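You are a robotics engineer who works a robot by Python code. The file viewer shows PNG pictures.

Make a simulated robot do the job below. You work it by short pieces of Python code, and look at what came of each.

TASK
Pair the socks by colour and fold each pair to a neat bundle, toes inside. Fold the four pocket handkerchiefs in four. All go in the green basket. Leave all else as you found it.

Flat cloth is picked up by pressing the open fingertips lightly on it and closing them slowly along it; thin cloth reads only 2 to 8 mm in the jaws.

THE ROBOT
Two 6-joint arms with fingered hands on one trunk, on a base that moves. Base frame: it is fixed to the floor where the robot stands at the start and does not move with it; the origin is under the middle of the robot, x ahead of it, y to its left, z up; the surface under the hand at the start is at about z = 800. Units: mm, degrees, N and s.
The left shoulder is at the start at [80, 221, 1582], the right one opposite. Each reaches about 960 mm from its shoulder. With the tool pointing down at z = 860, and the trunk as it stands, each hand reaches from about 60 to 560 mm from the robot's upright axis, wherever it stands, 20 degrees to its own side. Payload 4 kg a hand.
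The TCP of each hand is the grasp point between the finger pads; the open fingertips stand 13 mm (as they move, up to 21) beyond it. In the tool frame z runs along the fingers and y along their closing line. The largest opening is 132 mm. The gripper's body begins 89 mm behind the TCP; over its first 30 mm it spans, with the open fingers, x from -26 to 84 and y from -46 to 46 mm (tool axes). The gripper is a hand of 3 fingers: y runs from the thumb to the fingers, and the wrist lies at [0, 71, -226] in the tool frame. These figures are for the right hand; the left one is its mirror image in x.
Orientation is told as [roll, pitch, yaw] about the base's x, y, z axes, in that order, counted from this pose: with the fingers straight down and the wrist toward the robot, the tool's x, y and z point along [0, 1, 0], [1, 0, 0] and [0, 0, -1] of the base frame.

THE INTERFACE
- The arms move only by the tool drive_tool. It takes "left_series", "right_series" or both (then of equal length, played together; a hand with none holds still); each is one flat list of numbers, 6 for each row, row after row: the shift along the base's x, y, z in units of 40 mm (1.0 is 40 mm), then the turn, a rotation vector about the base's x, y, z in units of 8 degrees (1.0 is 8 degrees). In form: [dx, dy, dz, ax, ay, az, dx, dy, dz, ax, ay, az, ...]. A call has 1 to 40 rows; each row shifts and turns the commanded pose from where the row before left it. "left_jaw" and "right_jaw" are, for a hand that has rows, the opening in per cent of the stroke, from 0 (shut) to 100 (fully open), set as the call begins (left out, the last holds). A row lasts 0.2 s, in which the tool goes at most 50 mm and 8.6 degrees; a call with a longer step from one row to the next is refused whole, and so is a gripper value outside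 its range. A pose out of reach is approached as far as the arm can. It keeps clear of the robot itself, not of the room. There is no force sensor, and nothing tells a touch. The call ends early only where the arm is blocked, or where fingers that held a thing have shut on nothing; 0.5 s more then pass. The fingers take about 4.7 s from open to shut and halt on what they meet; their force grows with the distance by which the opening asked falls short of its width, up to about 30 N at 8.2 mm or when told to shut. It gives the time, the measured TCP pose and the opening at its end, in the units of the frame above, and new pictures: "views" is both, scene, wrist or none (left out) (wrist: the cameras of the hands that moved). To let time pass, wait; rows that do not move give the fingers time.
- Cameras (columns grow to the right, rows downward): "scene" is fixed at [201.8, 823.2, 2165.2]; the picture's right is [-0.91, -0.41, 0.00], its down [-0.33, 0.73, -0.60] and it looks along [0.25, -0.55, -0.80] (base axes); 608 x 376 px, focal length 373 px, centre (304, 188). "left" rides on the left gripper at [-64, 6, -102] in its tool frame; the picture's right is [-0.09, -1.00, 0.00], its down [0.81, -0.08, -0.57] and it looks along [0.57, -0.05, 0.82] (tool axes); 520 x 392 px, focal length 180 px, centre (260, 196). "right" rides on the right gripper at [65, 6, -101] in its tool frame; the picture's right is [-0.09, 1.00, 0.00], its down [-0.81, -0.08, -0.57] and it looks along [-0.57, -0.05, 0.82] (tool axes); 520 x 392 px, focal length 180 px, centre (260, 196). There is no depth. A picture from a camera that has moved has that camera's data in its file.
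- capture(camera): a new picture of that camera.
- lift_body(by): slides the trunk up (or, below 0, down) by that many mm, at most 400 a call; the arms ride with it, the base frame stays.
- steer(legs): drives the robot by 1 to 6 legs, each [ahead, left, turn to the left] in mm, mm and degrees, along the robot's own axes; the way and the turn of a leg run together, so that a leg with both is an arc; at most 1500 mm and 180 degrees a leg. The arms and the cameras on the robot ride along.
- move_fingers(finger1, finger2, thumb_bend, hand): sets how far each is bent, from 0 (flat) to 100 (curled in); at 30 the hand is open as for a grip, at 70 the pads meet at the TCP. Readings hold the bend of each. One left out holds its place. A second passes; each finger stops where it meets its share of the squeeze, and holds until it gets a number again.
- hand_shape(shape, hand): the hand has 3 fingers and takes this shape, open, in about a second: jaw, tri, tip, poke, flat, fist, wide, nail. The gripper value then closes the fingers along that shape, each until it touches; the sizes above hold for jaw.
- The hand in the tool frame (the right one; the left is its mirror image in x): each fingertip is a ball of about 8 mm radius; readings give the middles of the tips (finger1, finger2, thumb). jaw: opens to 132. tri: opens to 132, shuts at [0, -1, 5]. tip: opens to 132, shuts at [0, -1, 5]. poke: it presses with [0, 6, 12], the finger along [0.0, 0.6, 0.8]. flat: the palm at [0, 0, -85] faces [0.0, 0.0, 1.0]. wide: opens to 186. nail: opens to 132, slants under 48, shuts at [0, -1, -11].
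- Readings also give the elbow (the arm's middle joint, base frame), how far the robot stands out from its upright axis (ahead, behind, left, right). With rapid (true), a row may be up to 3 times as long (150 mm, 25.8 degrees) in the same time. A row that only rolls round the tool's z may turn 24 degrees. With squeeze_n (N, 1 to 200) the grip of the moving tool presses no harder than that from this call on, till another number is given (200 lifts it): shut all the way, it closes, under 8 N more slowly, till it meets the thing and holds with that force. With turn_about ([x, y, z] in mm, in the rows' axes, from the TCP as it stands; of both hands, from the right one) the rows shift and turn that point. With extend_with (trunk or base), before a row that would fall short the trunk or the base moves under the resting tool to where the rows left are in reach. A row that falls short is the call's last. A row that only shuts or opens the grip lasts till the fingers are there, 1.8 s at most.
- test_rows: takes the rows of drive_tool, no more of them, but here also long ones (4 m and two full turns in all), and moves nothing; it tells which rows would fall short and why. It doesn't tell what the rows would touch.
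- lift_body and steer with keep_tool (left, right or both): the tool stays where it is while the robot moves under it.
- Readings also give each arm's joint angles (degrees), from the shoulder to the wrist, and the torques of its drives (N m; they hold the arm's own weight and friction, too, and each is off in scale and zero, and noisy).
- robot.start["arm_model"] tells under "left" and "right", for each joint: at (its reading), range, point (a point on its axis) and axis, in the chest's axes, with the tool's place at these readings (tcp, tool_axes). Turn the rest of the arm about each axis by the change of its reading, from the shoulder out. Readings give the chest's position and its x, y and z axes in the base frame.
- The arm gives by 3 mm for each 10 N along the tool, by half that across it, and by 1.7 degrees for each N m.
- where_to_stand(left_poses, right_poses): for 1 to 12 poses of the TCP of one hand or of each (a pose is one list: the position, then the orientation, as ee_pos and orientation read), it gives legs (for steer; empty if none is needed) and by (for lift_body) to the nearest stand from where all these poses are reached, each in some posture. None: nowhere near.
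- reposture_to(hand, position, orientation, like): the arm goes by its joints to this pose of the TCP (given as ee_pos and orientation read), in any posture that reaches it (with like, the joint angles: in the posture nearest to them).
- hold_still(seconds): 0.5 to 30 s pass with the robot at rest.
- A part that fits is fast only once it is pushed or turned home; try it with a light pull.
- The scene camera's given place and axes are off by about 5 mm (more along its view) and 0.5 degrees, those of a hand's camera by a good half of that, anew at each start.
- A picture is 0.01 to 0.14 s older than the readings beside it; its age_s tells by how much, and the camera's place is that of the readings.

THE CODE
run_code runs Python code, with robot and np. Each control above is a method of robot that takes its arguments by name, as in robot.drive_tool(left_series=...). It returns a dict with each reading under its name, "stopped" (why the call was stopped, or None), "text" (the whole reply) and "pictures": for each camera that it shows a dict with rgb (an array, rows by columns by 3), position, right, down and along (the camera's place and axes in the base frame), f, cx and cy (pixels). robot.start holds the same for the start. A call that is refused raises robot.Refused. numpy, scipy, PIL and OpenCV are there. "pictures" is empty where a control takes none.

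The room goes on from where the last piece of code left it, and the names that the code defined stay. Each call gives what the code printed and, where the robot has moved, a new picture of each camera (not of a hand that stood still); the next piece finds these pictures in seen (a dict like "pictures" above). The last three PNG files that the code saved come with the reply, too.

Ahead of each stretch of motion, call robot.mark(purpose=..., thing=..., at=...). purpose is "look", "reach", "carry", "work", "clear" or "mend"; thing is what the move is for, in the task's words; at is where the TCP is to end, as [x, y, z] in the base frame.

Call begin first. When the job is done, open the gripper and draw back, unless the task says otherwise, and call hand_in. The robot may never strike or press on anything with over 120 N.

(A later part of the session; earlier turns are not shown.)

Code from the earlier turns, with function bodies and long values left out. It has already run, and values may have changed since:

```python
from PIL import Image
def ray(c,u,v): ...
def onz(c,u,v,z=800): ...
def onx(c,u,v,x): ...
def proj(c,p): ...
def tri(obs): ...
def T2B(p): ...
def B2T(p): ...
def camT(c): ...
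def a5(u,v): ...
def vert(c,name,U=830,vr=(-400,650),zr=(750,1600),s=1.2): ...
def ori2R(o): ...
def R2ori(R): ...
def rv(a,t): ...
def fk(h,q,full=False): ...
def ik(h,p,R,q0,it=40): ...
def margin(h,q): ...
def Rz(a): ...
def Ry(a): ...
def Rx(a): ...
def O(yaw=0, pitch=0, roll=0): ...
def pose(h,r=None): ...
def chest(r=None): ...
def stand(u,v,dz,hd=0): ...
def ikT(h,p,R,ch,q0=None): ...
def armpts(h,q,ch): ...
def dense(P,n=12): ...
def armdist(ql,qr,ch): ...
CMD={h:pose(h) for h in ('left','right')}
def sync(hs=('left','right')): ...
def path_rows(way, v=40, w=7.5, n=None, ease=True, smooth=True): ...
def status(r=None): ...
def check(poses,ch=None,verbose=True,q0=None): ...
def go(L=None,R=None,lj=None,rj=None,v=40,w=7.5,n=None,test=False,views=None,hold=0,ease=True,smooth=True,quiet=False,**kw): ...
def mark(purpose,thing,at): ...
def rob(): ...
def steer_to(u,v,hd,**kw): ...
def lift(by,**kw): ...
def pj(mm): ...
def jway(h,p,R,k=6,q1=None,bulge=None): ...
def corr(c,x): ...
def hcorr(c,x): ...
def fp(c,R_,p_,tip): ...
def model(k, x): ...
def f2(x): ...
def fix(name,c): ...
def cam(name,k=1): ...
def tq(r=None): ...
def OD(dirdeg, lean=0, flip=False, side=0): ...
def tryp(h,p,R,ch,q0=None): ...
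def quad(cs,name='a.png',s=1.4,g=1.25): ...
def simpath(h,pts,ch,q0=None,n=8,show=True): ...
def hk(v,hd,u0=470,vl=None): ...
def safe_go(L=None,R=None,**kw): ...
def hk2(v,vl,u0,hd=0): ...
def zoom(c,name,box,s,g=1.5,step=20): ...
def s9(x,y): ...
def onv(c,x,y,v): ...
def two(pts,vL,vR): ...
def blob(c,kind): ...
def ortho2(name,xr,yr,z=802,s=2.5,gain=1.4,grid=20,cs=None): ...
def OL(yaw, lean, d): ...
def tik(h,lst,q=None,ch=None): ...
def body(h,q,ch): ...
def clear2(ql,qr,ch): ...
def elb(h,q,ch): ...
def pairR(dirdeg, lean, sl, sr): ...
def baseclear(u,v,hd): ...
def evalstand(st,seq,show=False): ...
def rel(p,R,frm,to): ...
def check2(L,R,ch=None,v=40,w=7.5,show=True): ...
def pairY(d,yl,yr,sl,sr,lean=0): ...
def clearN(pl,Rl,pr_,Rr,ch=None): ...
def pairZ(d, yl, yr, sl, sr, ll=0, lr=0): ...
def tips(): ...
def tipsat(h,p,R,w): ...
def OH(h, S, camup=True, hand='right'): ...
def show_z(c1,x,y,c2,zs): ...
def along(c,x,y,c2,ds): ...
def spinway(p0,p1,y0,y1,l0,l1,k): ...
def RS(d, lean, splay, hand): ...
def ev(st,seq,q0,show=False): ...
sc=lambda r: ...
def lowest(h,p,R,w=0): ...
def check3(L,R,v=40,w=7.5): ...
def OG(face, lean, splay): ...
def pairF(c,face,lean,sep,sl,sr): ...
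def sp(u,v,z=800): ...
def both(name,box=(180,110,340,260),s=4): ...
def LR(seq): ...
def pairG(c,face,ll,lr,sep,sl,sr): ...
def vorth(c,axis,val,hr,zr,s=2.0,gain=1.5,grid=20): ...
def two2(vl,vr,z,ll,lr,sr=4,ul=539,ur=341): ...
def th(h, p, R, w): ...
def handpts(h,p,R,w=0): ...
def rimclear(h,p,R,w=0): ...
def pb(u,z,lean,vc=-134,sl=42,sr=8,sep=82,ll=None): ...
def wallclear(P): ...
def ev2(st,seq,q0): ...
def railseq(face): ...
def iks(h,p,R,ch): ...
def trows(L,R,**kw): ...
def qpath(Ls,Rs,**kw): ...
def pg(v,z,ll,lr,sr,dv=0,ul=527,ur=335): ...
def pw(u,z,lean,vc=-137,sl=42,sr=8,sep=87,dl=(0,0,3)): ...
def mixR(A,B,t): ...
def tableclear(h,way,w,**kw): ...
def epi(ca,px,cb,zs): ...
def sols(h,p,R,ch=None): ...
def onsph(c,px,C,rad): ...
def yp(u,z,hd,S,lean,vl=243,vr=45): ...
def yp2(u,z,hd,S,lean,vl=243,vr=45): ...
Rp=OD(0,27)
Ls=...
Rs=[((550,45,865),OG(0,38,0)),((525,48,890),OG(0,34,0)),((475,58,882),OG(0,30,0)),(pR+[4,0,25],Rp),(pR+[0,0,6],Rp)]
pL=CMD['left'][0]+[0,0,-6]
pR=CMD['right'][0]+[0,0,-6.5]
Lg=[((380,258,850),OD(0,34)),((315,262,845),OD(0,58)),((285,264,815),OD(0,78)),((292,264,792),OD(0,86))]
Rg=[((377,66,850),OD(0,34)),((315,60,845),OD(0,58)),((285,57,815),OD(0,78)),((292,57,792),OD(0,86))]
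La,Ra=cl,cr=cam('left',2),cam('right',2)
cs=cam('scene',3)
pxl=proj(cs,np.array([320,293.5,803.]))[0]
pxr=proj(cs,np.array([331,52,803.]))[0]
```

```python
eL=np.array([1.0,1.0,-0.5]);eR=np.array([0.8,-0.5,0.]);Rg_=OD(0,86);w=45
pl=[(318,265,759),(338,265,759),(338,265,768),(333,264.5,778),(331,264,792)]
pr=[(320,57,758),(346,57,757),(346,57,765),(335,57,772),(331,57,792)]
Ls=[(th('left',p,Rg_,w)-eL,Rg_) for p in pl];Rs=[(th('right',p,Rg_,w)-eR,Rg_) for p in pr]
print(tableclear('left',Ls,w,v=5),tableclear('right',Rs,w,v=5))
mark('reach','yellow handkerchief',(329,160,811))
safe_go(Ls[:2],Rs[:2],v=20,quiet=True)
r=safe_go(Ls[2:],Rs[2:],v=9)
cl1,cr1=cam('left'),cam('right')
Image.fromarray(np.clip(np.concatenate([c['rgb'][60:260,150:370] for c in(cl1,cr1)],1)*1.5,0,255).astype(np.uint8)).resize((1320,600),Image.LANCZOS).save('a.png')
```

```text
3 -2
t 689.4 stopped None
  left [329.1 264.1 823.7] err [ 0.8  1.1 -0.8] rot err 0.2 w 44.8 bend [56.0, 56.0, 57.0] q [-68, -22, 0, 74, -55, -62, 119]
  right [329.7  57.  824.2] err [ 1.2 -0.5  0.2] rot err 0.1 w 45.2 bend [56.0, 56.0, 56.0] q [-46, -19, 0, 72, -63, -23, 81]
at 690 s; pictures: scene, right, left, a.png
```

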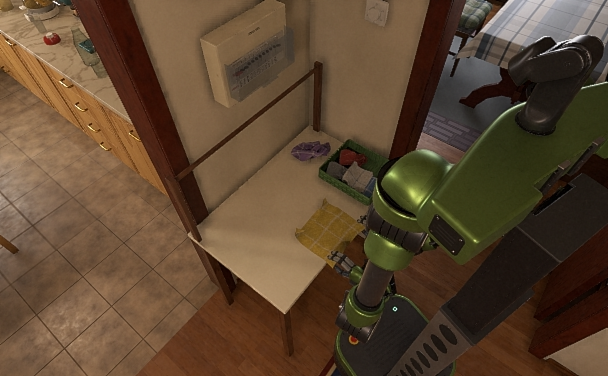

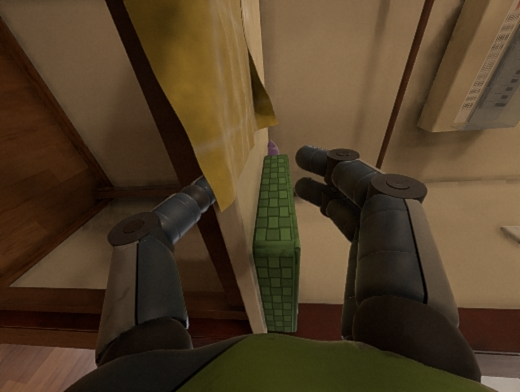

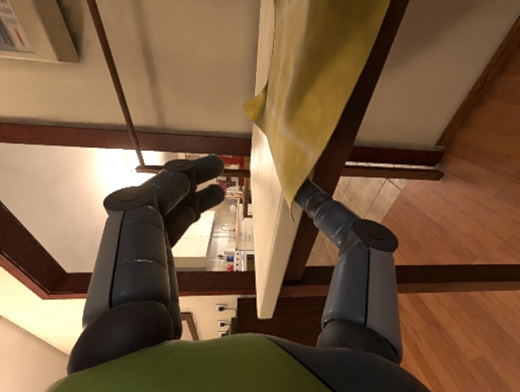

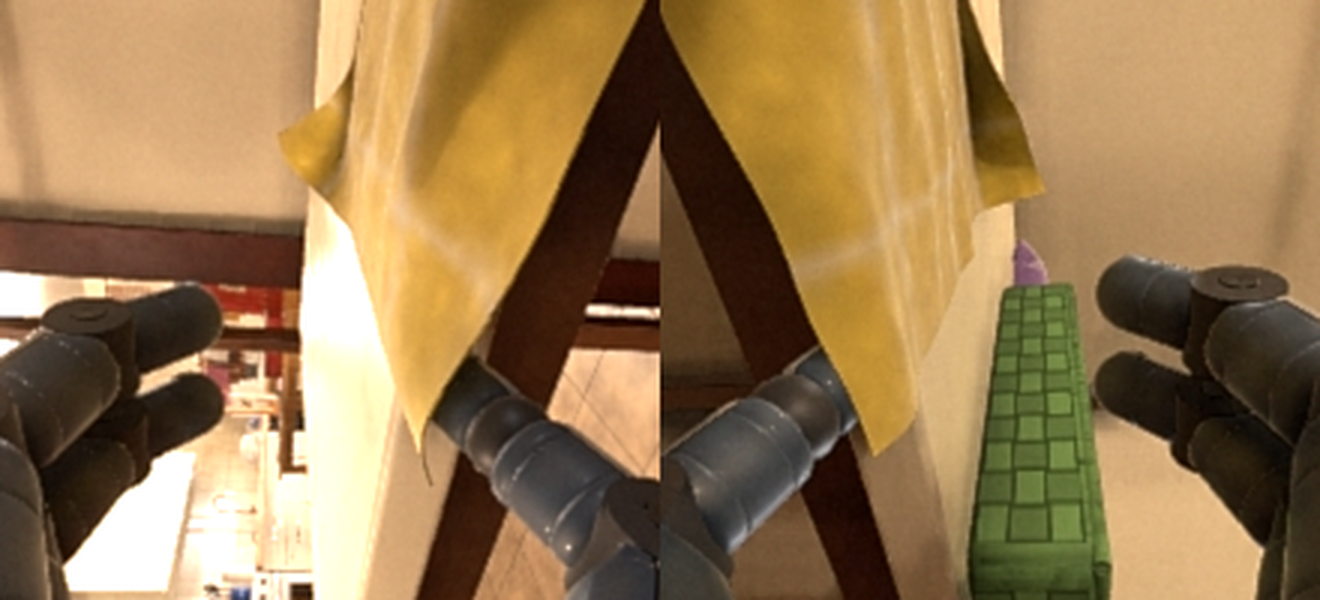

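```python
pL=CMD['left'][0].copy();pR=CMD['right'][0].copy();pL[2]=811;pR[2]=810.5;pL[0]+=1;pR[0]+=0.5;pL[1]-=1;pR[1]+=1
r=go([(pL,Rg_)],[(pR,Rg_)],lj=0,rj=0,n=9,hold=3);tips()
La,Ra=cl,cr=cam('left'),cam('right');both('a.png',(170,90,350,240),4)
sep=202
seq=[pairF((335,160,850),0,80,sep+2,0,0),pairF((368,158,940),-3,72,sep,0,0),pairF((402,150,1030),-14,68,sep,0,2),pairG((425,144,1064),-48,64,57,sep,0,10),pairG((436,152,1056),-90,62,43,sep,0,20)]
L,R=LR(seq);check3(L,R);print(trows(L,R))
```

```text
t 695.5 stopped None
  left [330.4 262.6 810.4] err [ 1.1  0.6 -0.6] rot err 0.2 w 0.0 bend [71.0, 74.0, 70.0] q [-68, -20, 0, 69, -56, -60, 121]
  right [329.7  58.2 810.4] err [ 0.7 -0.3 -0.1] rot err 0.1 w 0.0 bend [71.0, 74.0, 70.0] q [-47, -17, 0, 68, -69, -22, 88]
left [[-12.0, 3.7, 4.5], [11.4, -0.2, 4.2], [-0.3, -0.7, 2.9]] [[335.2, 250.6, 813.8], [334.6, 274.0, 809.9], [333.2, 262.3, 809.5]]
right [[12.3, 5.5, 6.2], [-12.1, -1.7, 4.4], [0.1, -2.2, 2.6]] [[336.3, 70.5, 815.4], [334.0, 46.1, 808.4], [332.1, 58.3, 808.0]]
[30, 30, 29, 28, 29, 31, 32, 34, 37, 42, 47, 50, 54, 58, 62, 67, 51, 40] [41, 38, 35, 34, 28, 22, 18, 18, 18, 19, 14, 11, 10, 9, 9, 9, 10, 10]
every row is in reach
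at 696 s; pictures: scene, right, left, a.png
```

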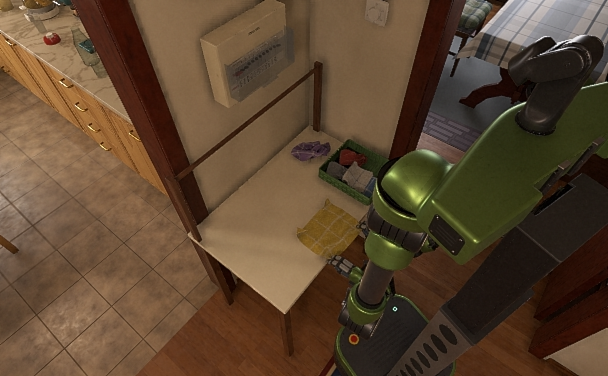

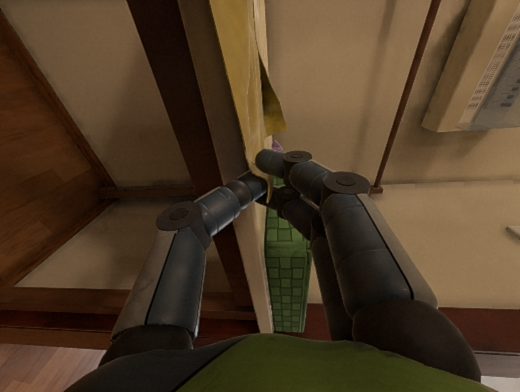

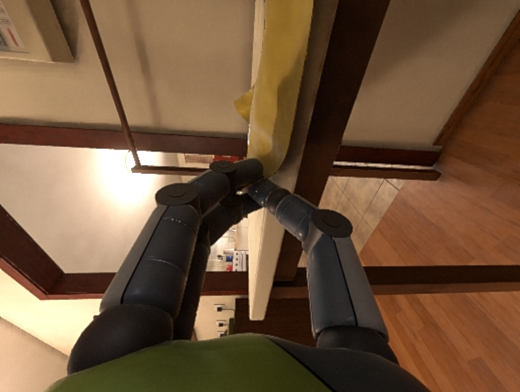

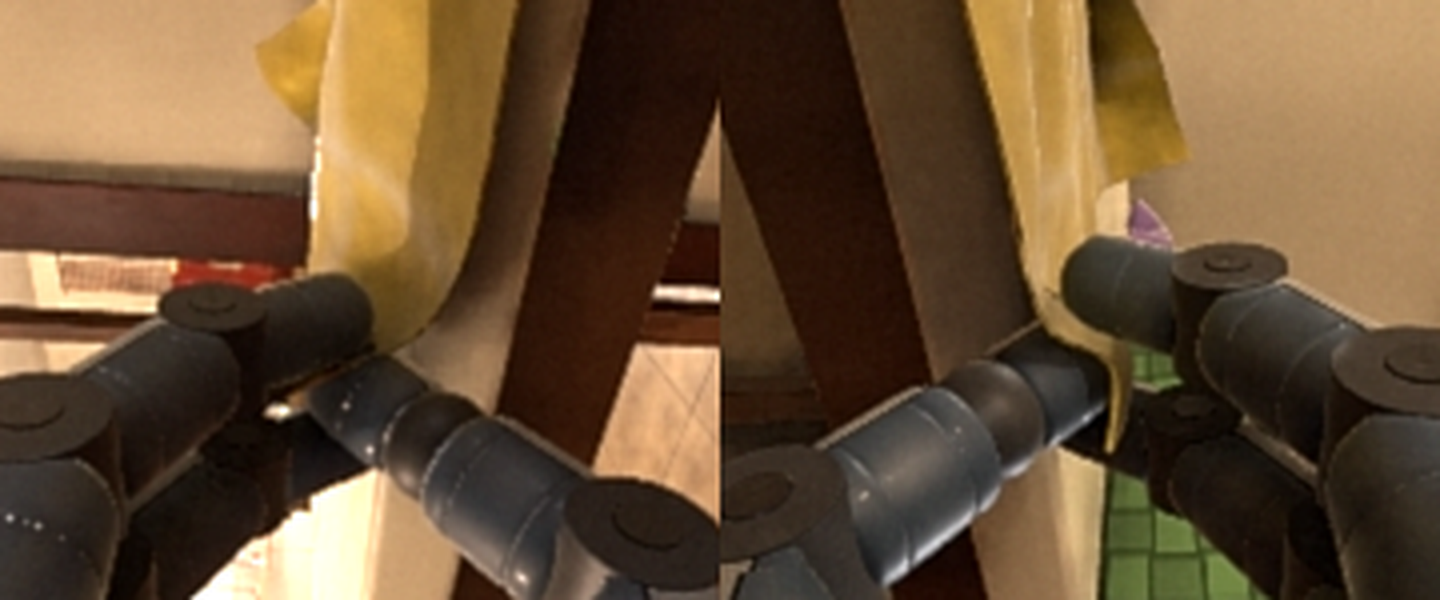

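```python
mark('carry','yellow handkerchief',(436,152,1056))
r=safe_go(L,R,v=38,hold=2)
La,Ra=cl,cr=cam('left'),cam('right');cs=cam('scene',3)
quad([cl,cr],'a.png');ortho2('c.png',(290,590),(60,220),z=830,s=2.5,cs=(cl,cr,cs))
```

```text
t 700.5 stopped None
  left [ 538.3  152.4 1055.5] err [ 1.3  0.4 -0.5] rot err 0.1 w 0.0 bend [72.0, 74.0, 70.0] q [8, 10, 0, 98, 23, -103, -74]
  right [ 335.3  151.6 1055.8] err [ 0.3 -0.4 -0.2] rot err 0.5 w 0.0 bend [71.0, 74.0, 70.0] q [-61, 5, 0, 111, -12, -105, 115]
at 700 s; pictures: scene, right, left, a.png, c.png
```

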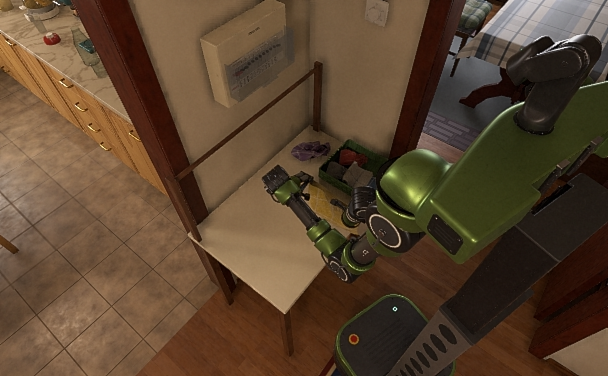

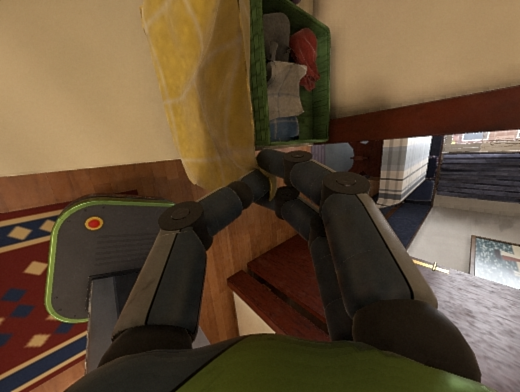

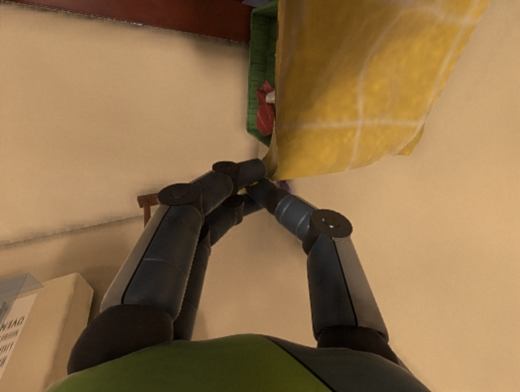

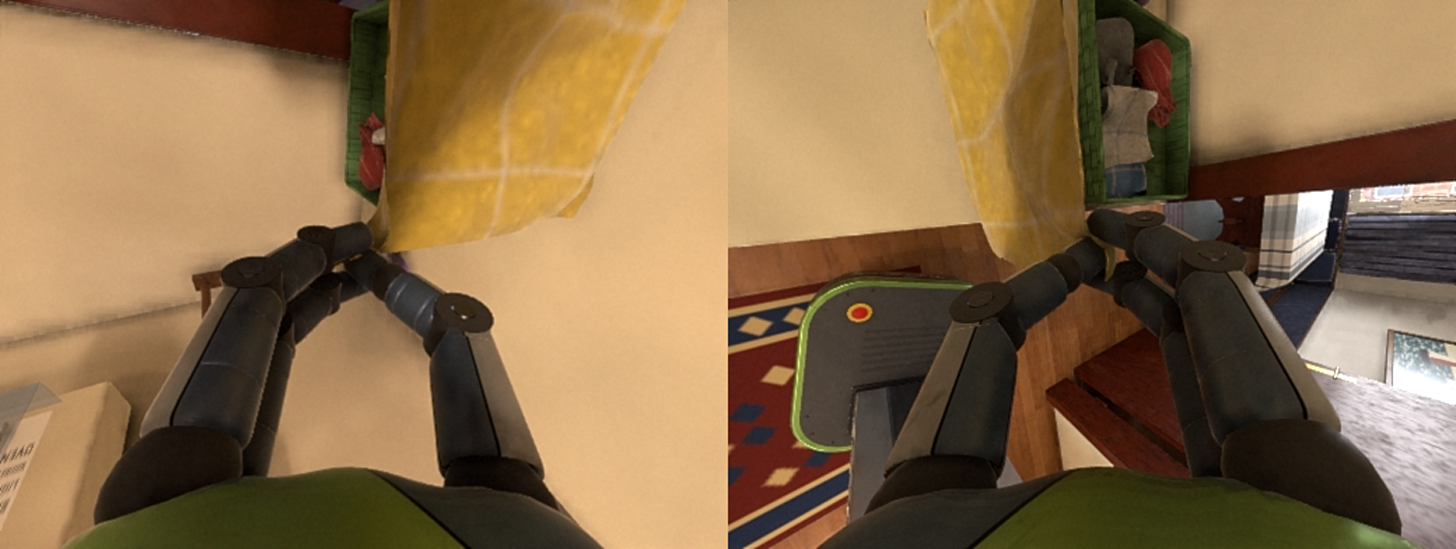

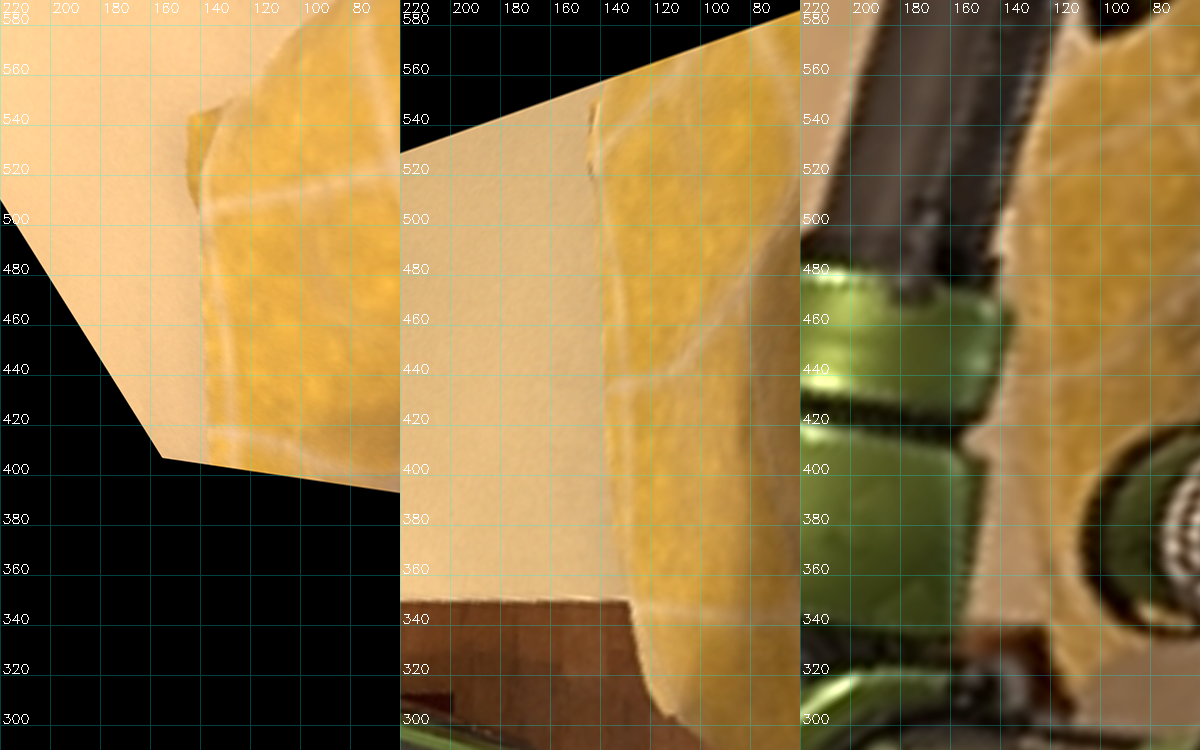

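```python
La,Ra=cl,cr=cam('left',3),cam('right',3);cs=cam('scene',5)
ims=[vorth(c,'v',138,(290,590),(800,1090),s=2.0) for c in (cl,cr,cs)]
Image.fromarray(np.concatenate(ims,1)).save('b.png');zoom(cl,'a.png',(330,60,490,190),6,1.5,10);zoom(cs,'c.png',(295,175,375,250),11,1.5,10)
```

```text
at 700 s; pictures: b.png, a.png, c.png
```

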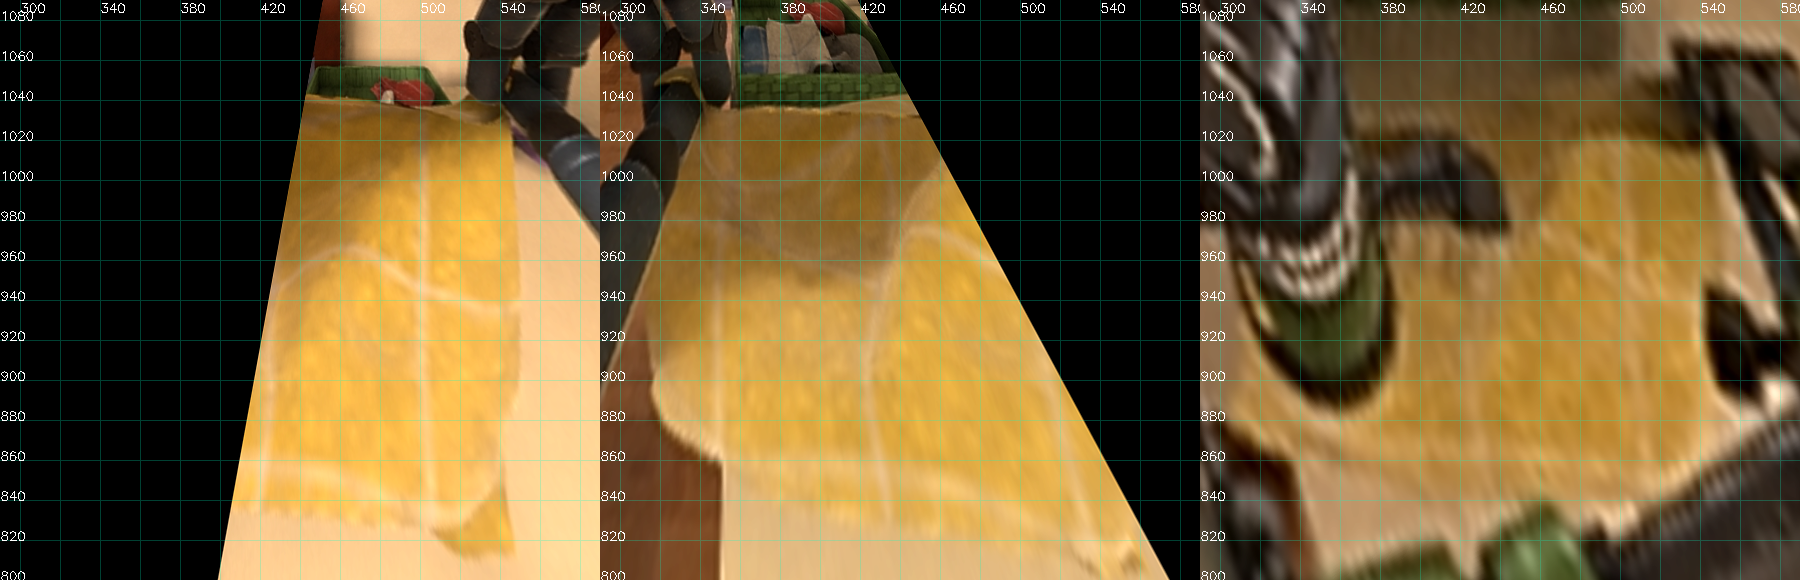

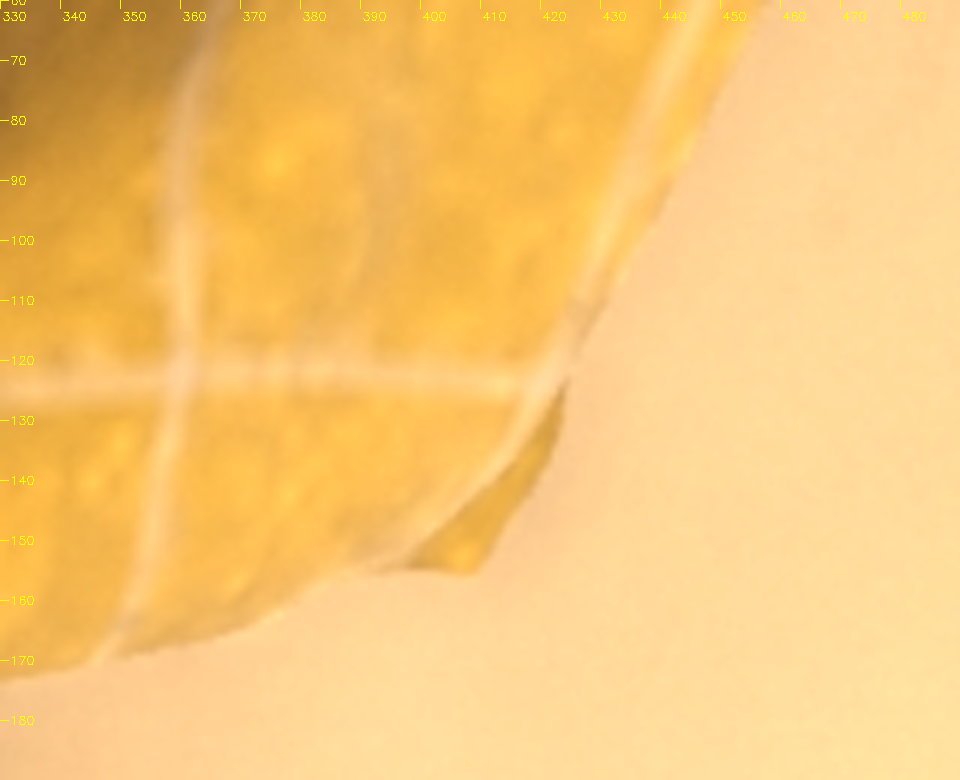

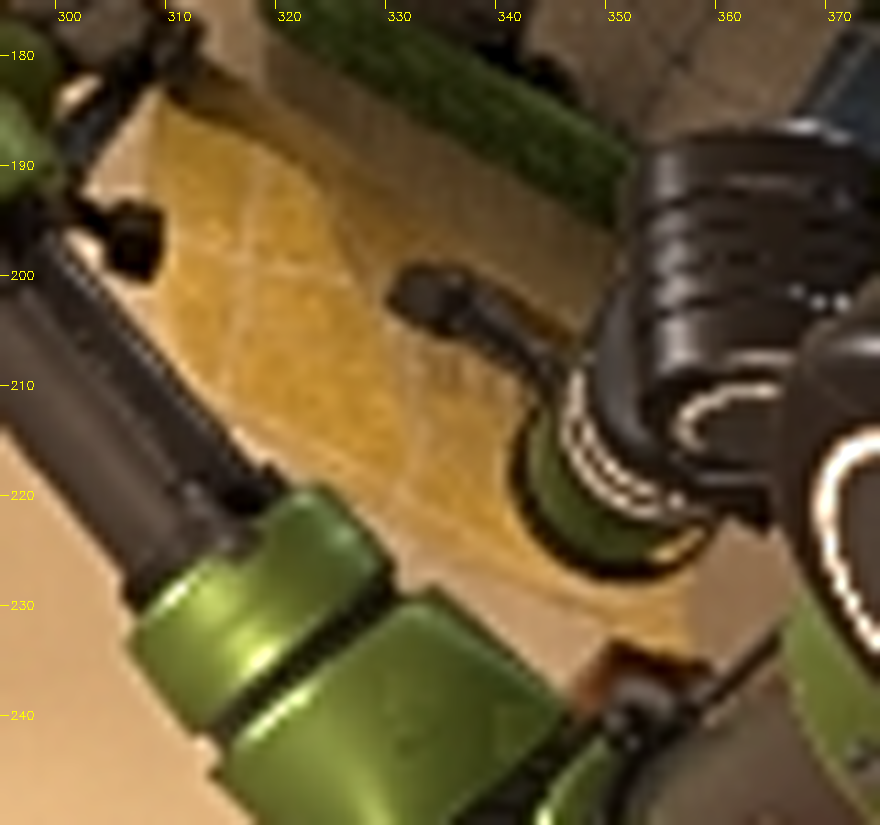

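```python
def pg(v,z,ll,lr,sr,dv=0,ul=538,ur=337): return (((ul,v+dv,z),OG(-90,ll,0)),((ur,v,z),OG(-90,lr,sr)))
pre=pg(176,1022,60,43,20)
lay=[pg(v,z,ll,lr,sr) for v,z,ll,lr,sr in [(135,1000,59,43,18),(88,968,57,43,16),(35,942,54,43,12),(-10,935,52,44,10)]]
L,R=LR([pre]+lay);check3(L,R);print([(rimclear('left',*s[0]),rimclear('right',*s[1])) for s in lay[-1:]])
mark('work','yellow handkerchief',(437,-10,935))
L,R=LR([pre]);safe_go(L,R,v=30,quiet=True)
L,R=LR(lay);r=safe_go(L,R,v=34,ease=False)
La,Ra=cl,cr=cam('left'),cam('right');cs=cam('scene',3)
quad([cl,cr],'a.png')
ortho2('b.png',(290,590),(-40,200),z=803,s=2.4,cs=(cl,cr,cs))
```

```text
[29, 23, 34, 39, 44, 48, 50, 48] [13, 16, 18, 20, 23, 24, 24, 24]
[((171, 70, 260), (73, 73, 254))]
t 704.7 stopped None
  left [539.4  -9.2 933.9] err [ 1.4  0.8 -1.1] rot err 0.3 w 0.0 bend [72.0, 74.0, 70.0] q [-14, 21, 0, 67, 11, -81, -59]
  right [337.1  -9.4 934.9] err [ 0.1  0.6 -0.1] rot err 0.3 w 0.0 bend [71.0, 74.0, 70.0] q [-38, -4, 0, 102, -6, -92, 102]
at 705 s; pictures: scene, right, left, a.png, b.png
```

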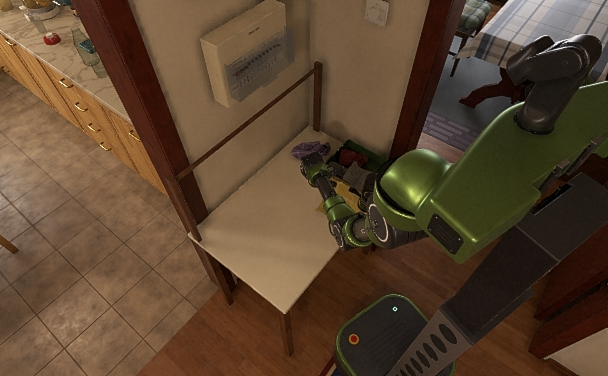

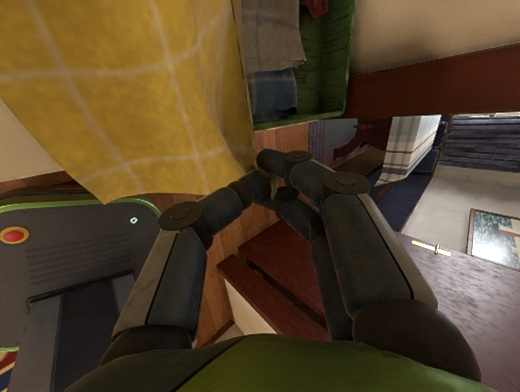

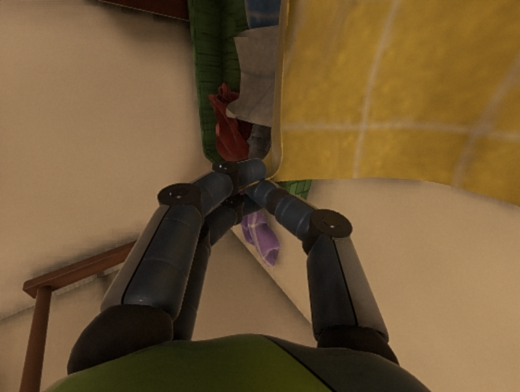

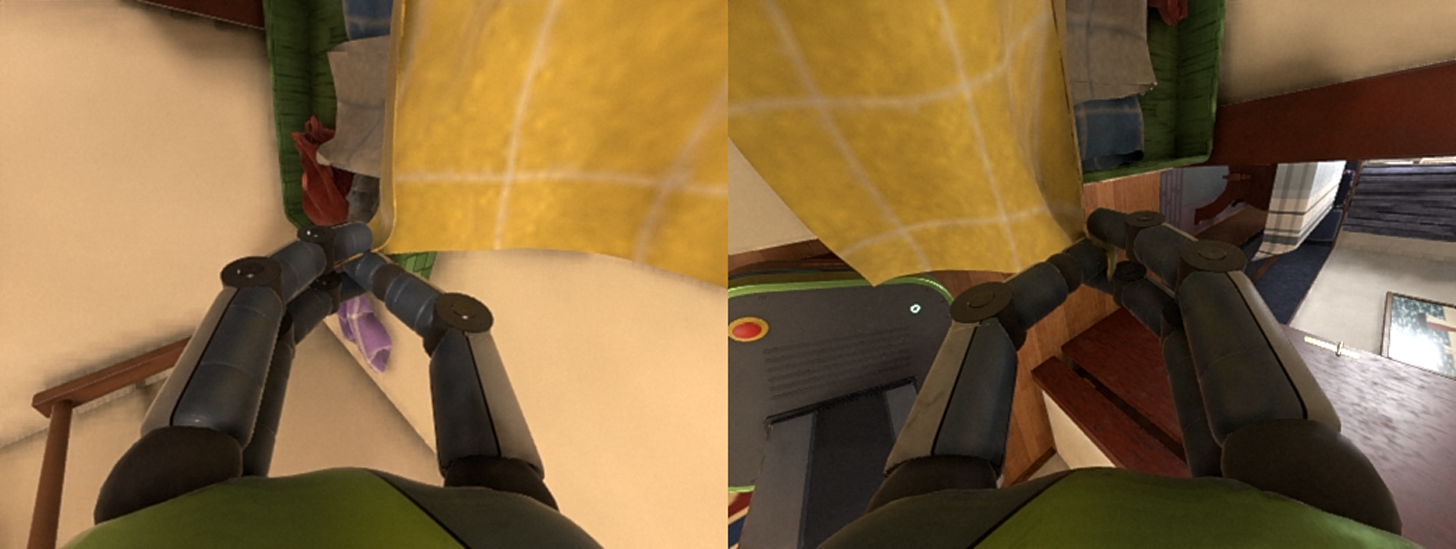

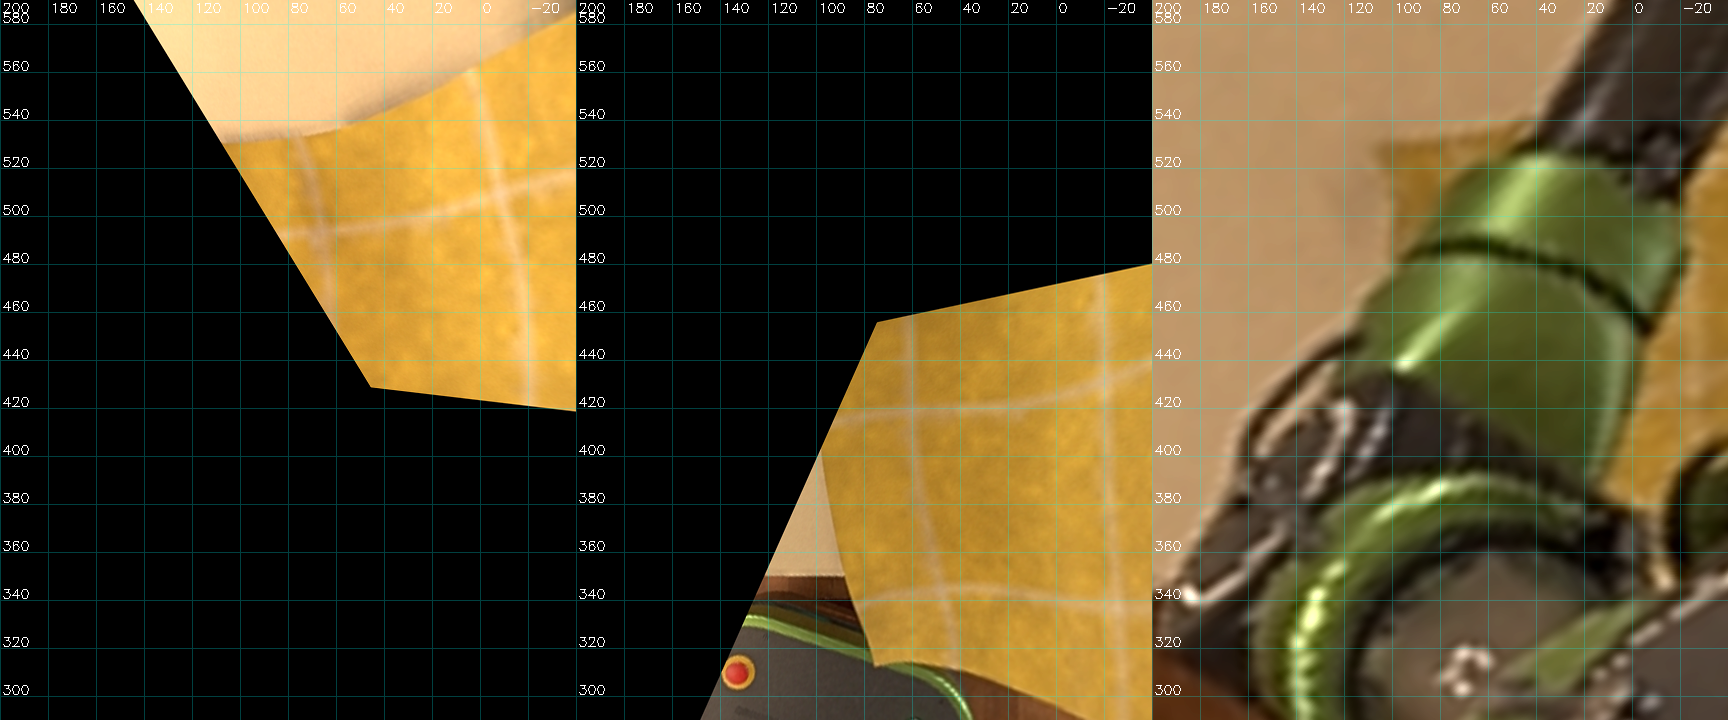

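```python
import inspect
status()
```

```text
t 704.7 stopped None
  left [539.4  -9.2 933.9] err [ 1.4  0.8 -1.1] rot err 0.3 w 0.0 bend [72.0, 74.0, 70.0] q [-14, 21, 0, 67, 11, -81, -59]
  right [337.1  -9.4 934.9] err [ 0.1  0.6 -0.1] rot err 0.3 w 0.0 bend [71.0, 74.0, 70.0] q [-38, -4, 0, 102, -6, -92, 102]
at 705 s; pictures: none, as the robot has not moved
```

```python
cl=cam('left');cr=cam('right');cs=cam('scene')
Image.fromarray(np.concatenate([np.clip(cl['rgb']*1.3,0,255).astype(np.uint8),np.clip(cr['rgb']*1.3,0,255).astype(np.uint8)],1)).resize((1820,686),Image.LANCZOS).save('a.png')
ortho2('b.png',(280,620),(-80,200),z=803,s=2.5,cs=(cl,cr))
zoom(cs,'c.png',(200,60,460,280),4)
```

```text
at 705 s; pictures: a.png, b.png, c.png
```

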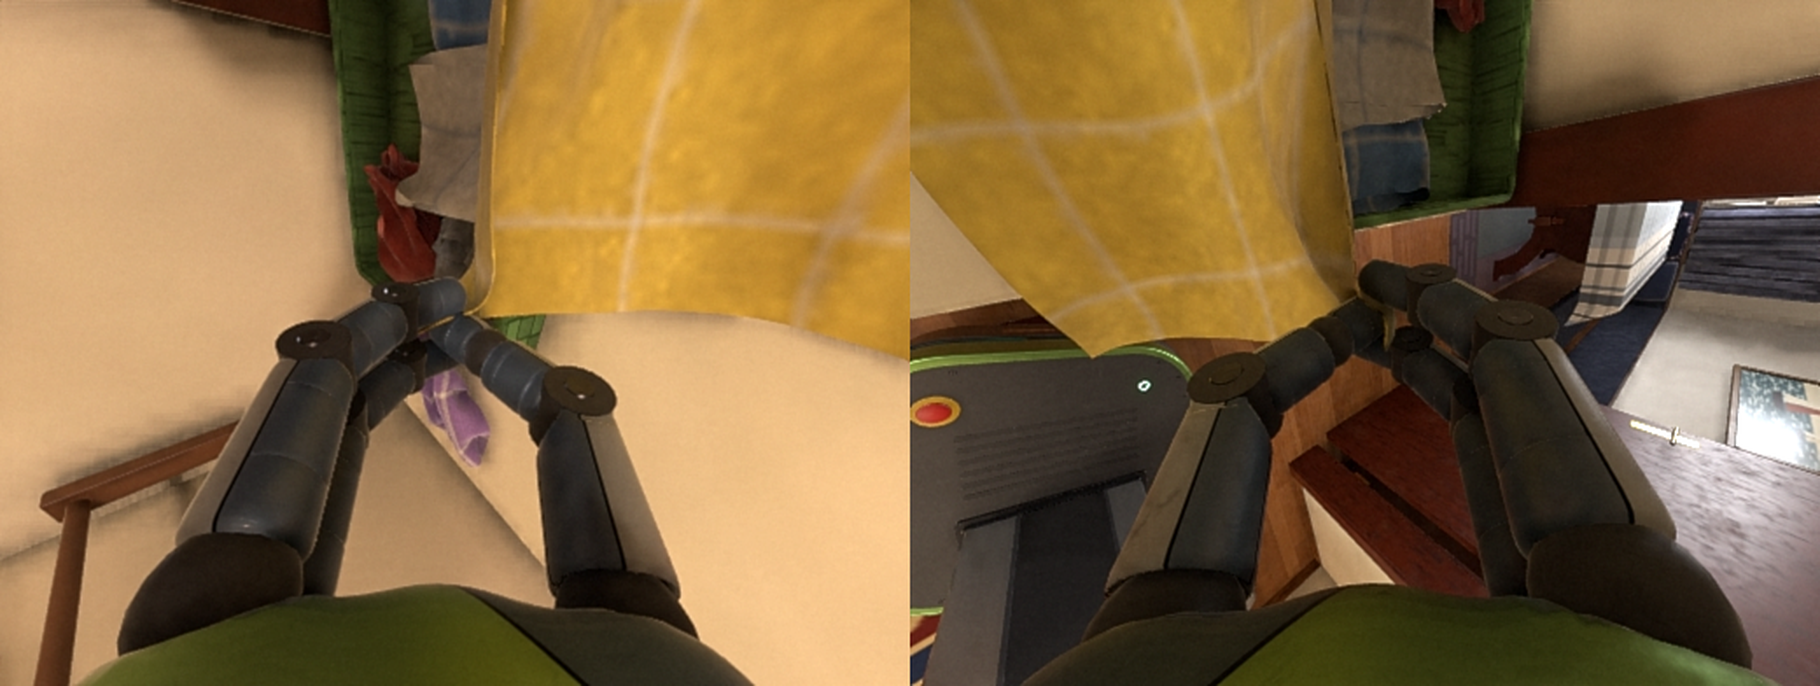

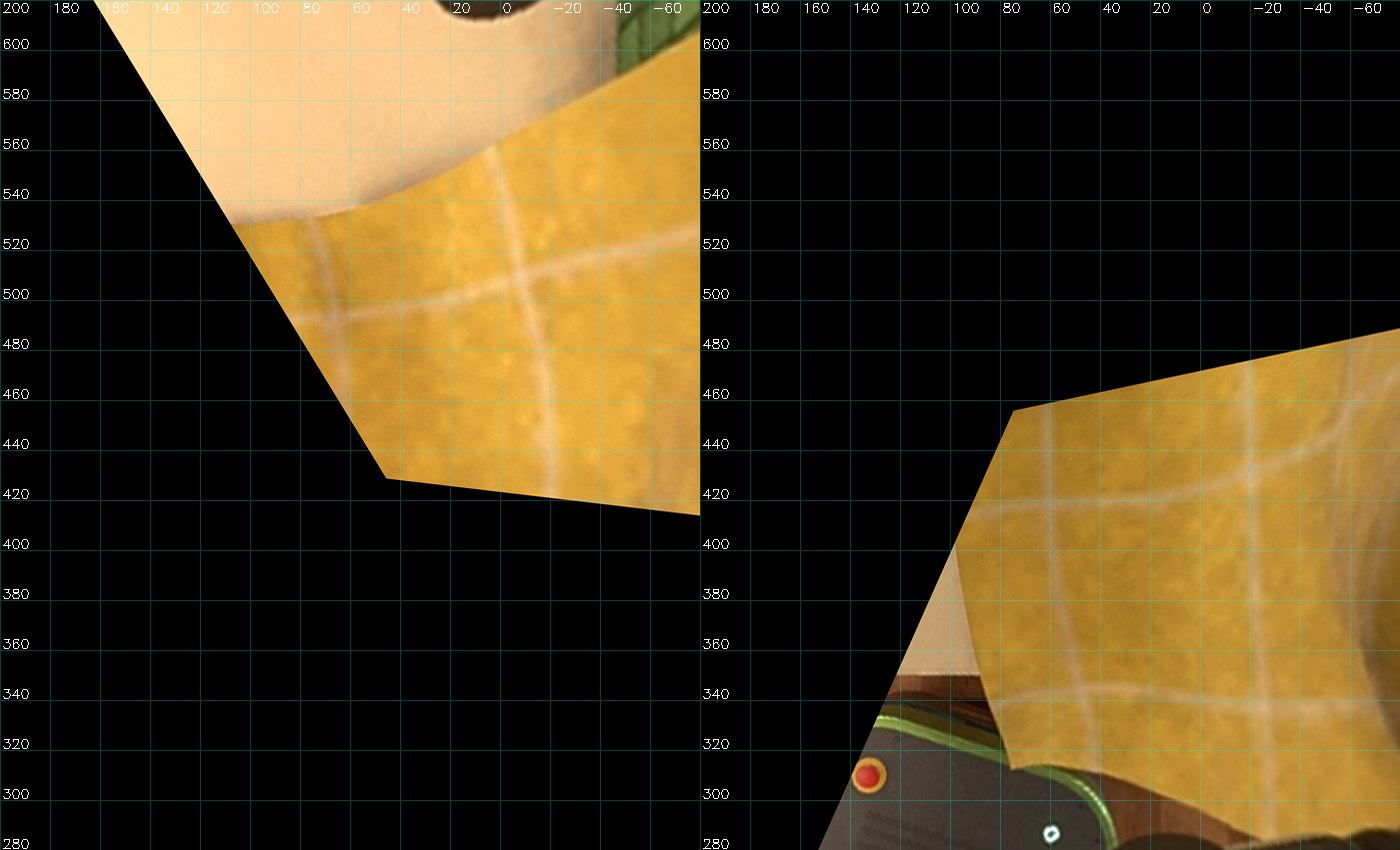

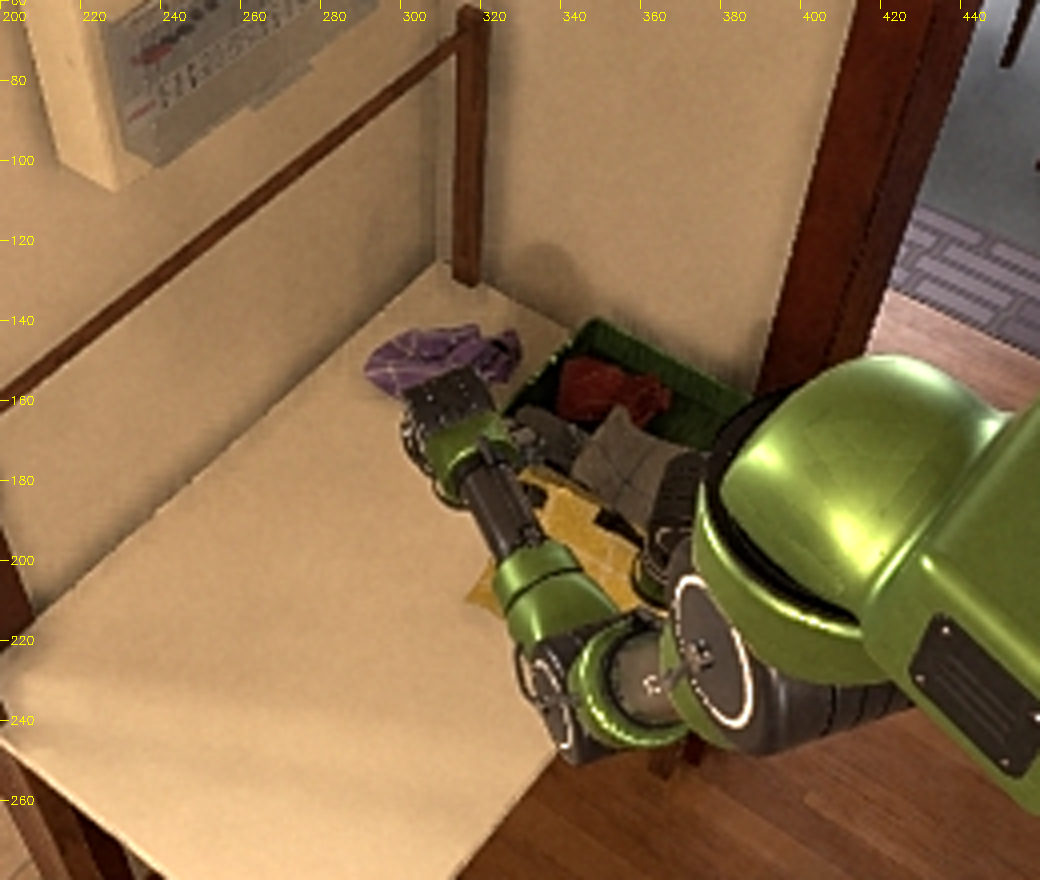

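```python
way=[pg(14,975,55,44,13),pg(55,1020,59,43,17),pg(105,1042,61,43,20),pg(156,1040,62,43,20)]
L=[w[0] for w in way];R=[w[1] for w in way]
mark('mend','yellow handkerchief',(538,156,1040))
r=safe_go(L,R,v=24,hold=4)
cl=cam('left');cr=cam('right');cs=cam('scene')
Image.fromarray(np.concatenate([np.clip(cl['rgb']*1.3,0,255).astype(np.uint8),np.clip(cr['rgb']*1.3,0,255).astype(np.uint8)],1)).resize((1820,686),Image.LANCZOS).save('a.png')
zoom(cs,'c.png',(200,100,420,280),4)
```

```text
t 707.8 stopped None
  left [ 539.3  156.8 1039.1] err [ 1.3  0.8 -0.9] rot err 0.1 w 0.0 bend [72.0, 74.0, 70.0] q [8, 10, 0, 96, 22, -101, -75]
  right [ 337.5  155.8 1039.8] err [ 0.5 -0.2 -0.2] rot err 0.1 w 0.0 bend [71.0, 74.0, 70.0] q [-61, 5, 0, 108, -12, -102, 116]
at 710 s; pictures: scene, right, left, a.png, c.png
```

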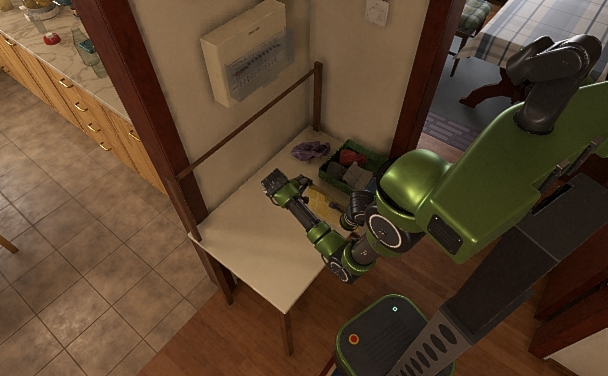

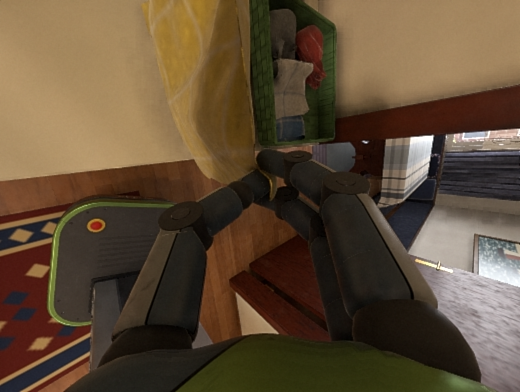

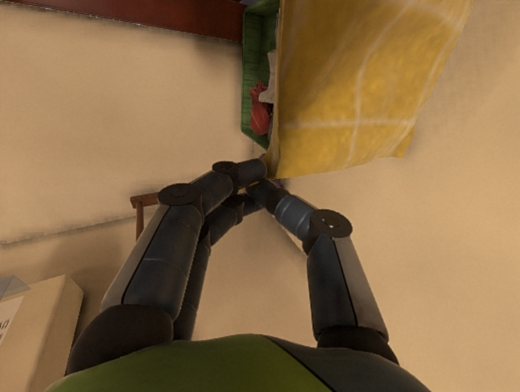

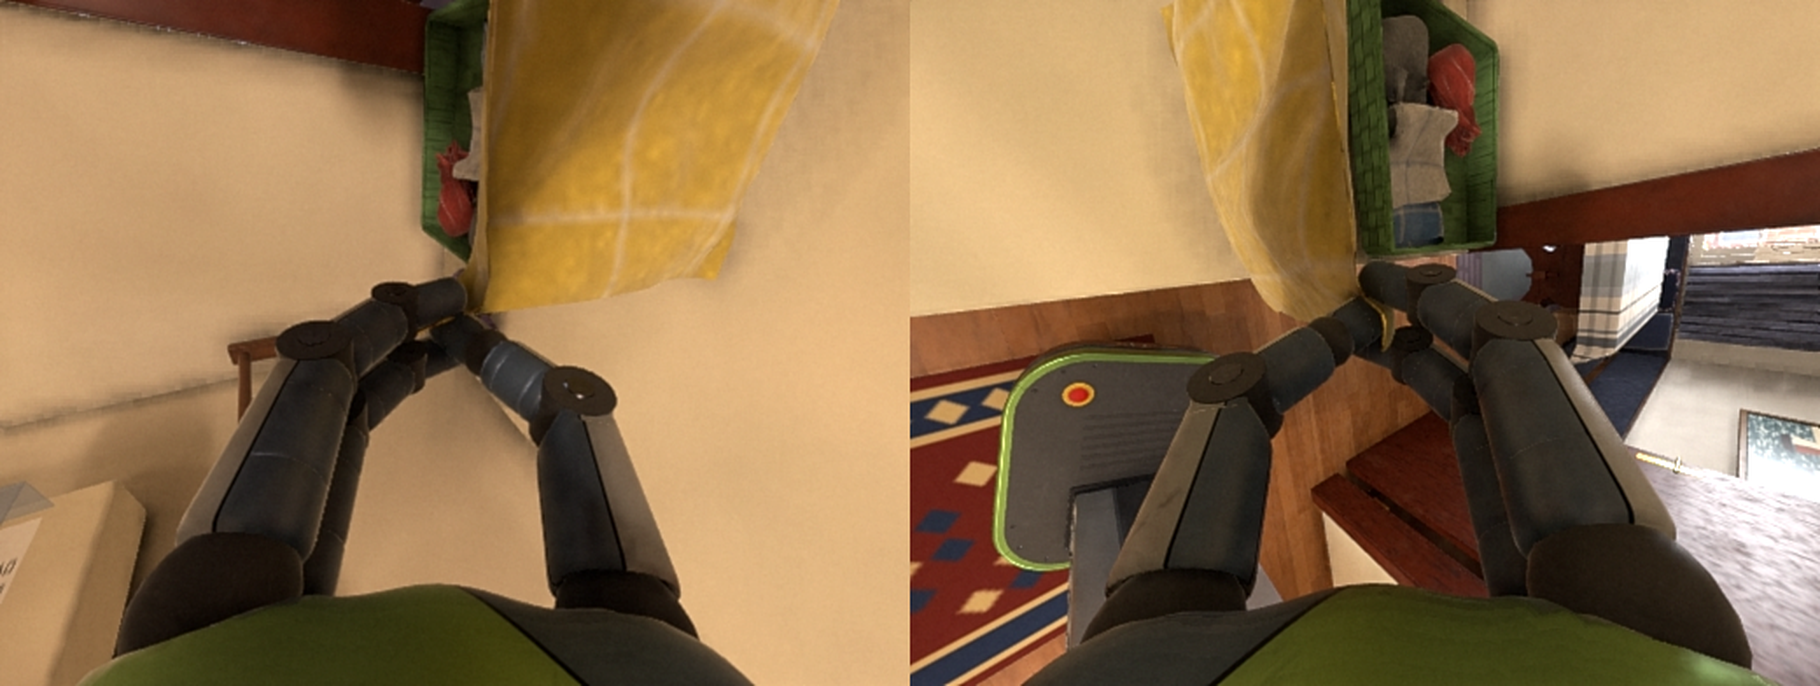

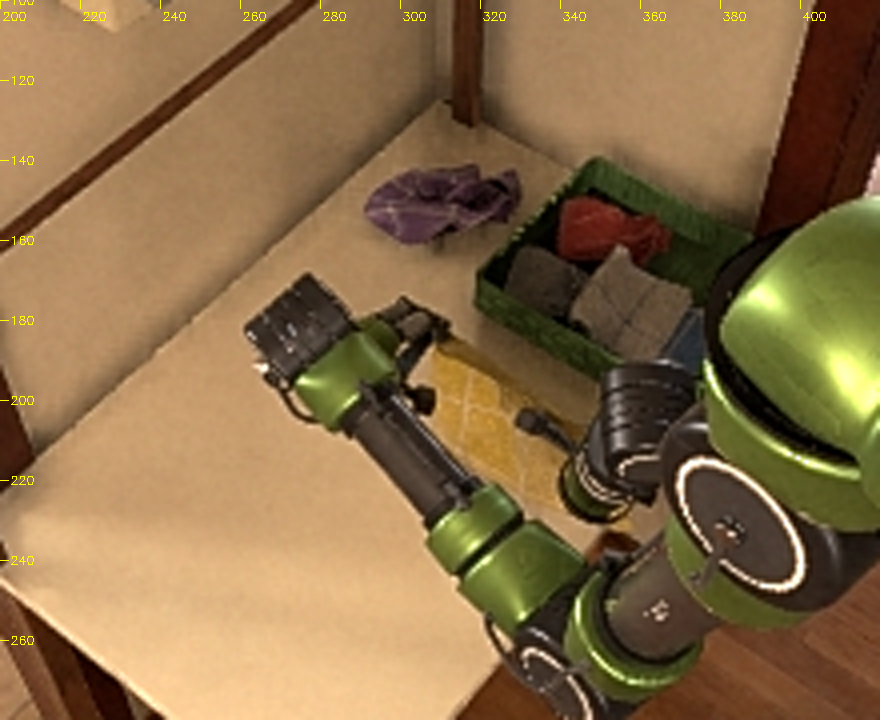

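```python
zoom(cl,'a.png',(260,0,500,200),5,1.5)
zoom(cr,'b.png',(110,0,290,220),5,1.5)
print(cl.keys(), cl['position'],cr['position'])
```

```text
dict_keys(['position', 'right', 'down', 'along', 'f', 'cx', 'cy', 'age_s', 'rgb']) [ 471.0428664   249.23443346 1089.94557718] [ 358.98299939  232.0812133  1129.69542374]
at 710 s; pictures: a.png, b.png
```

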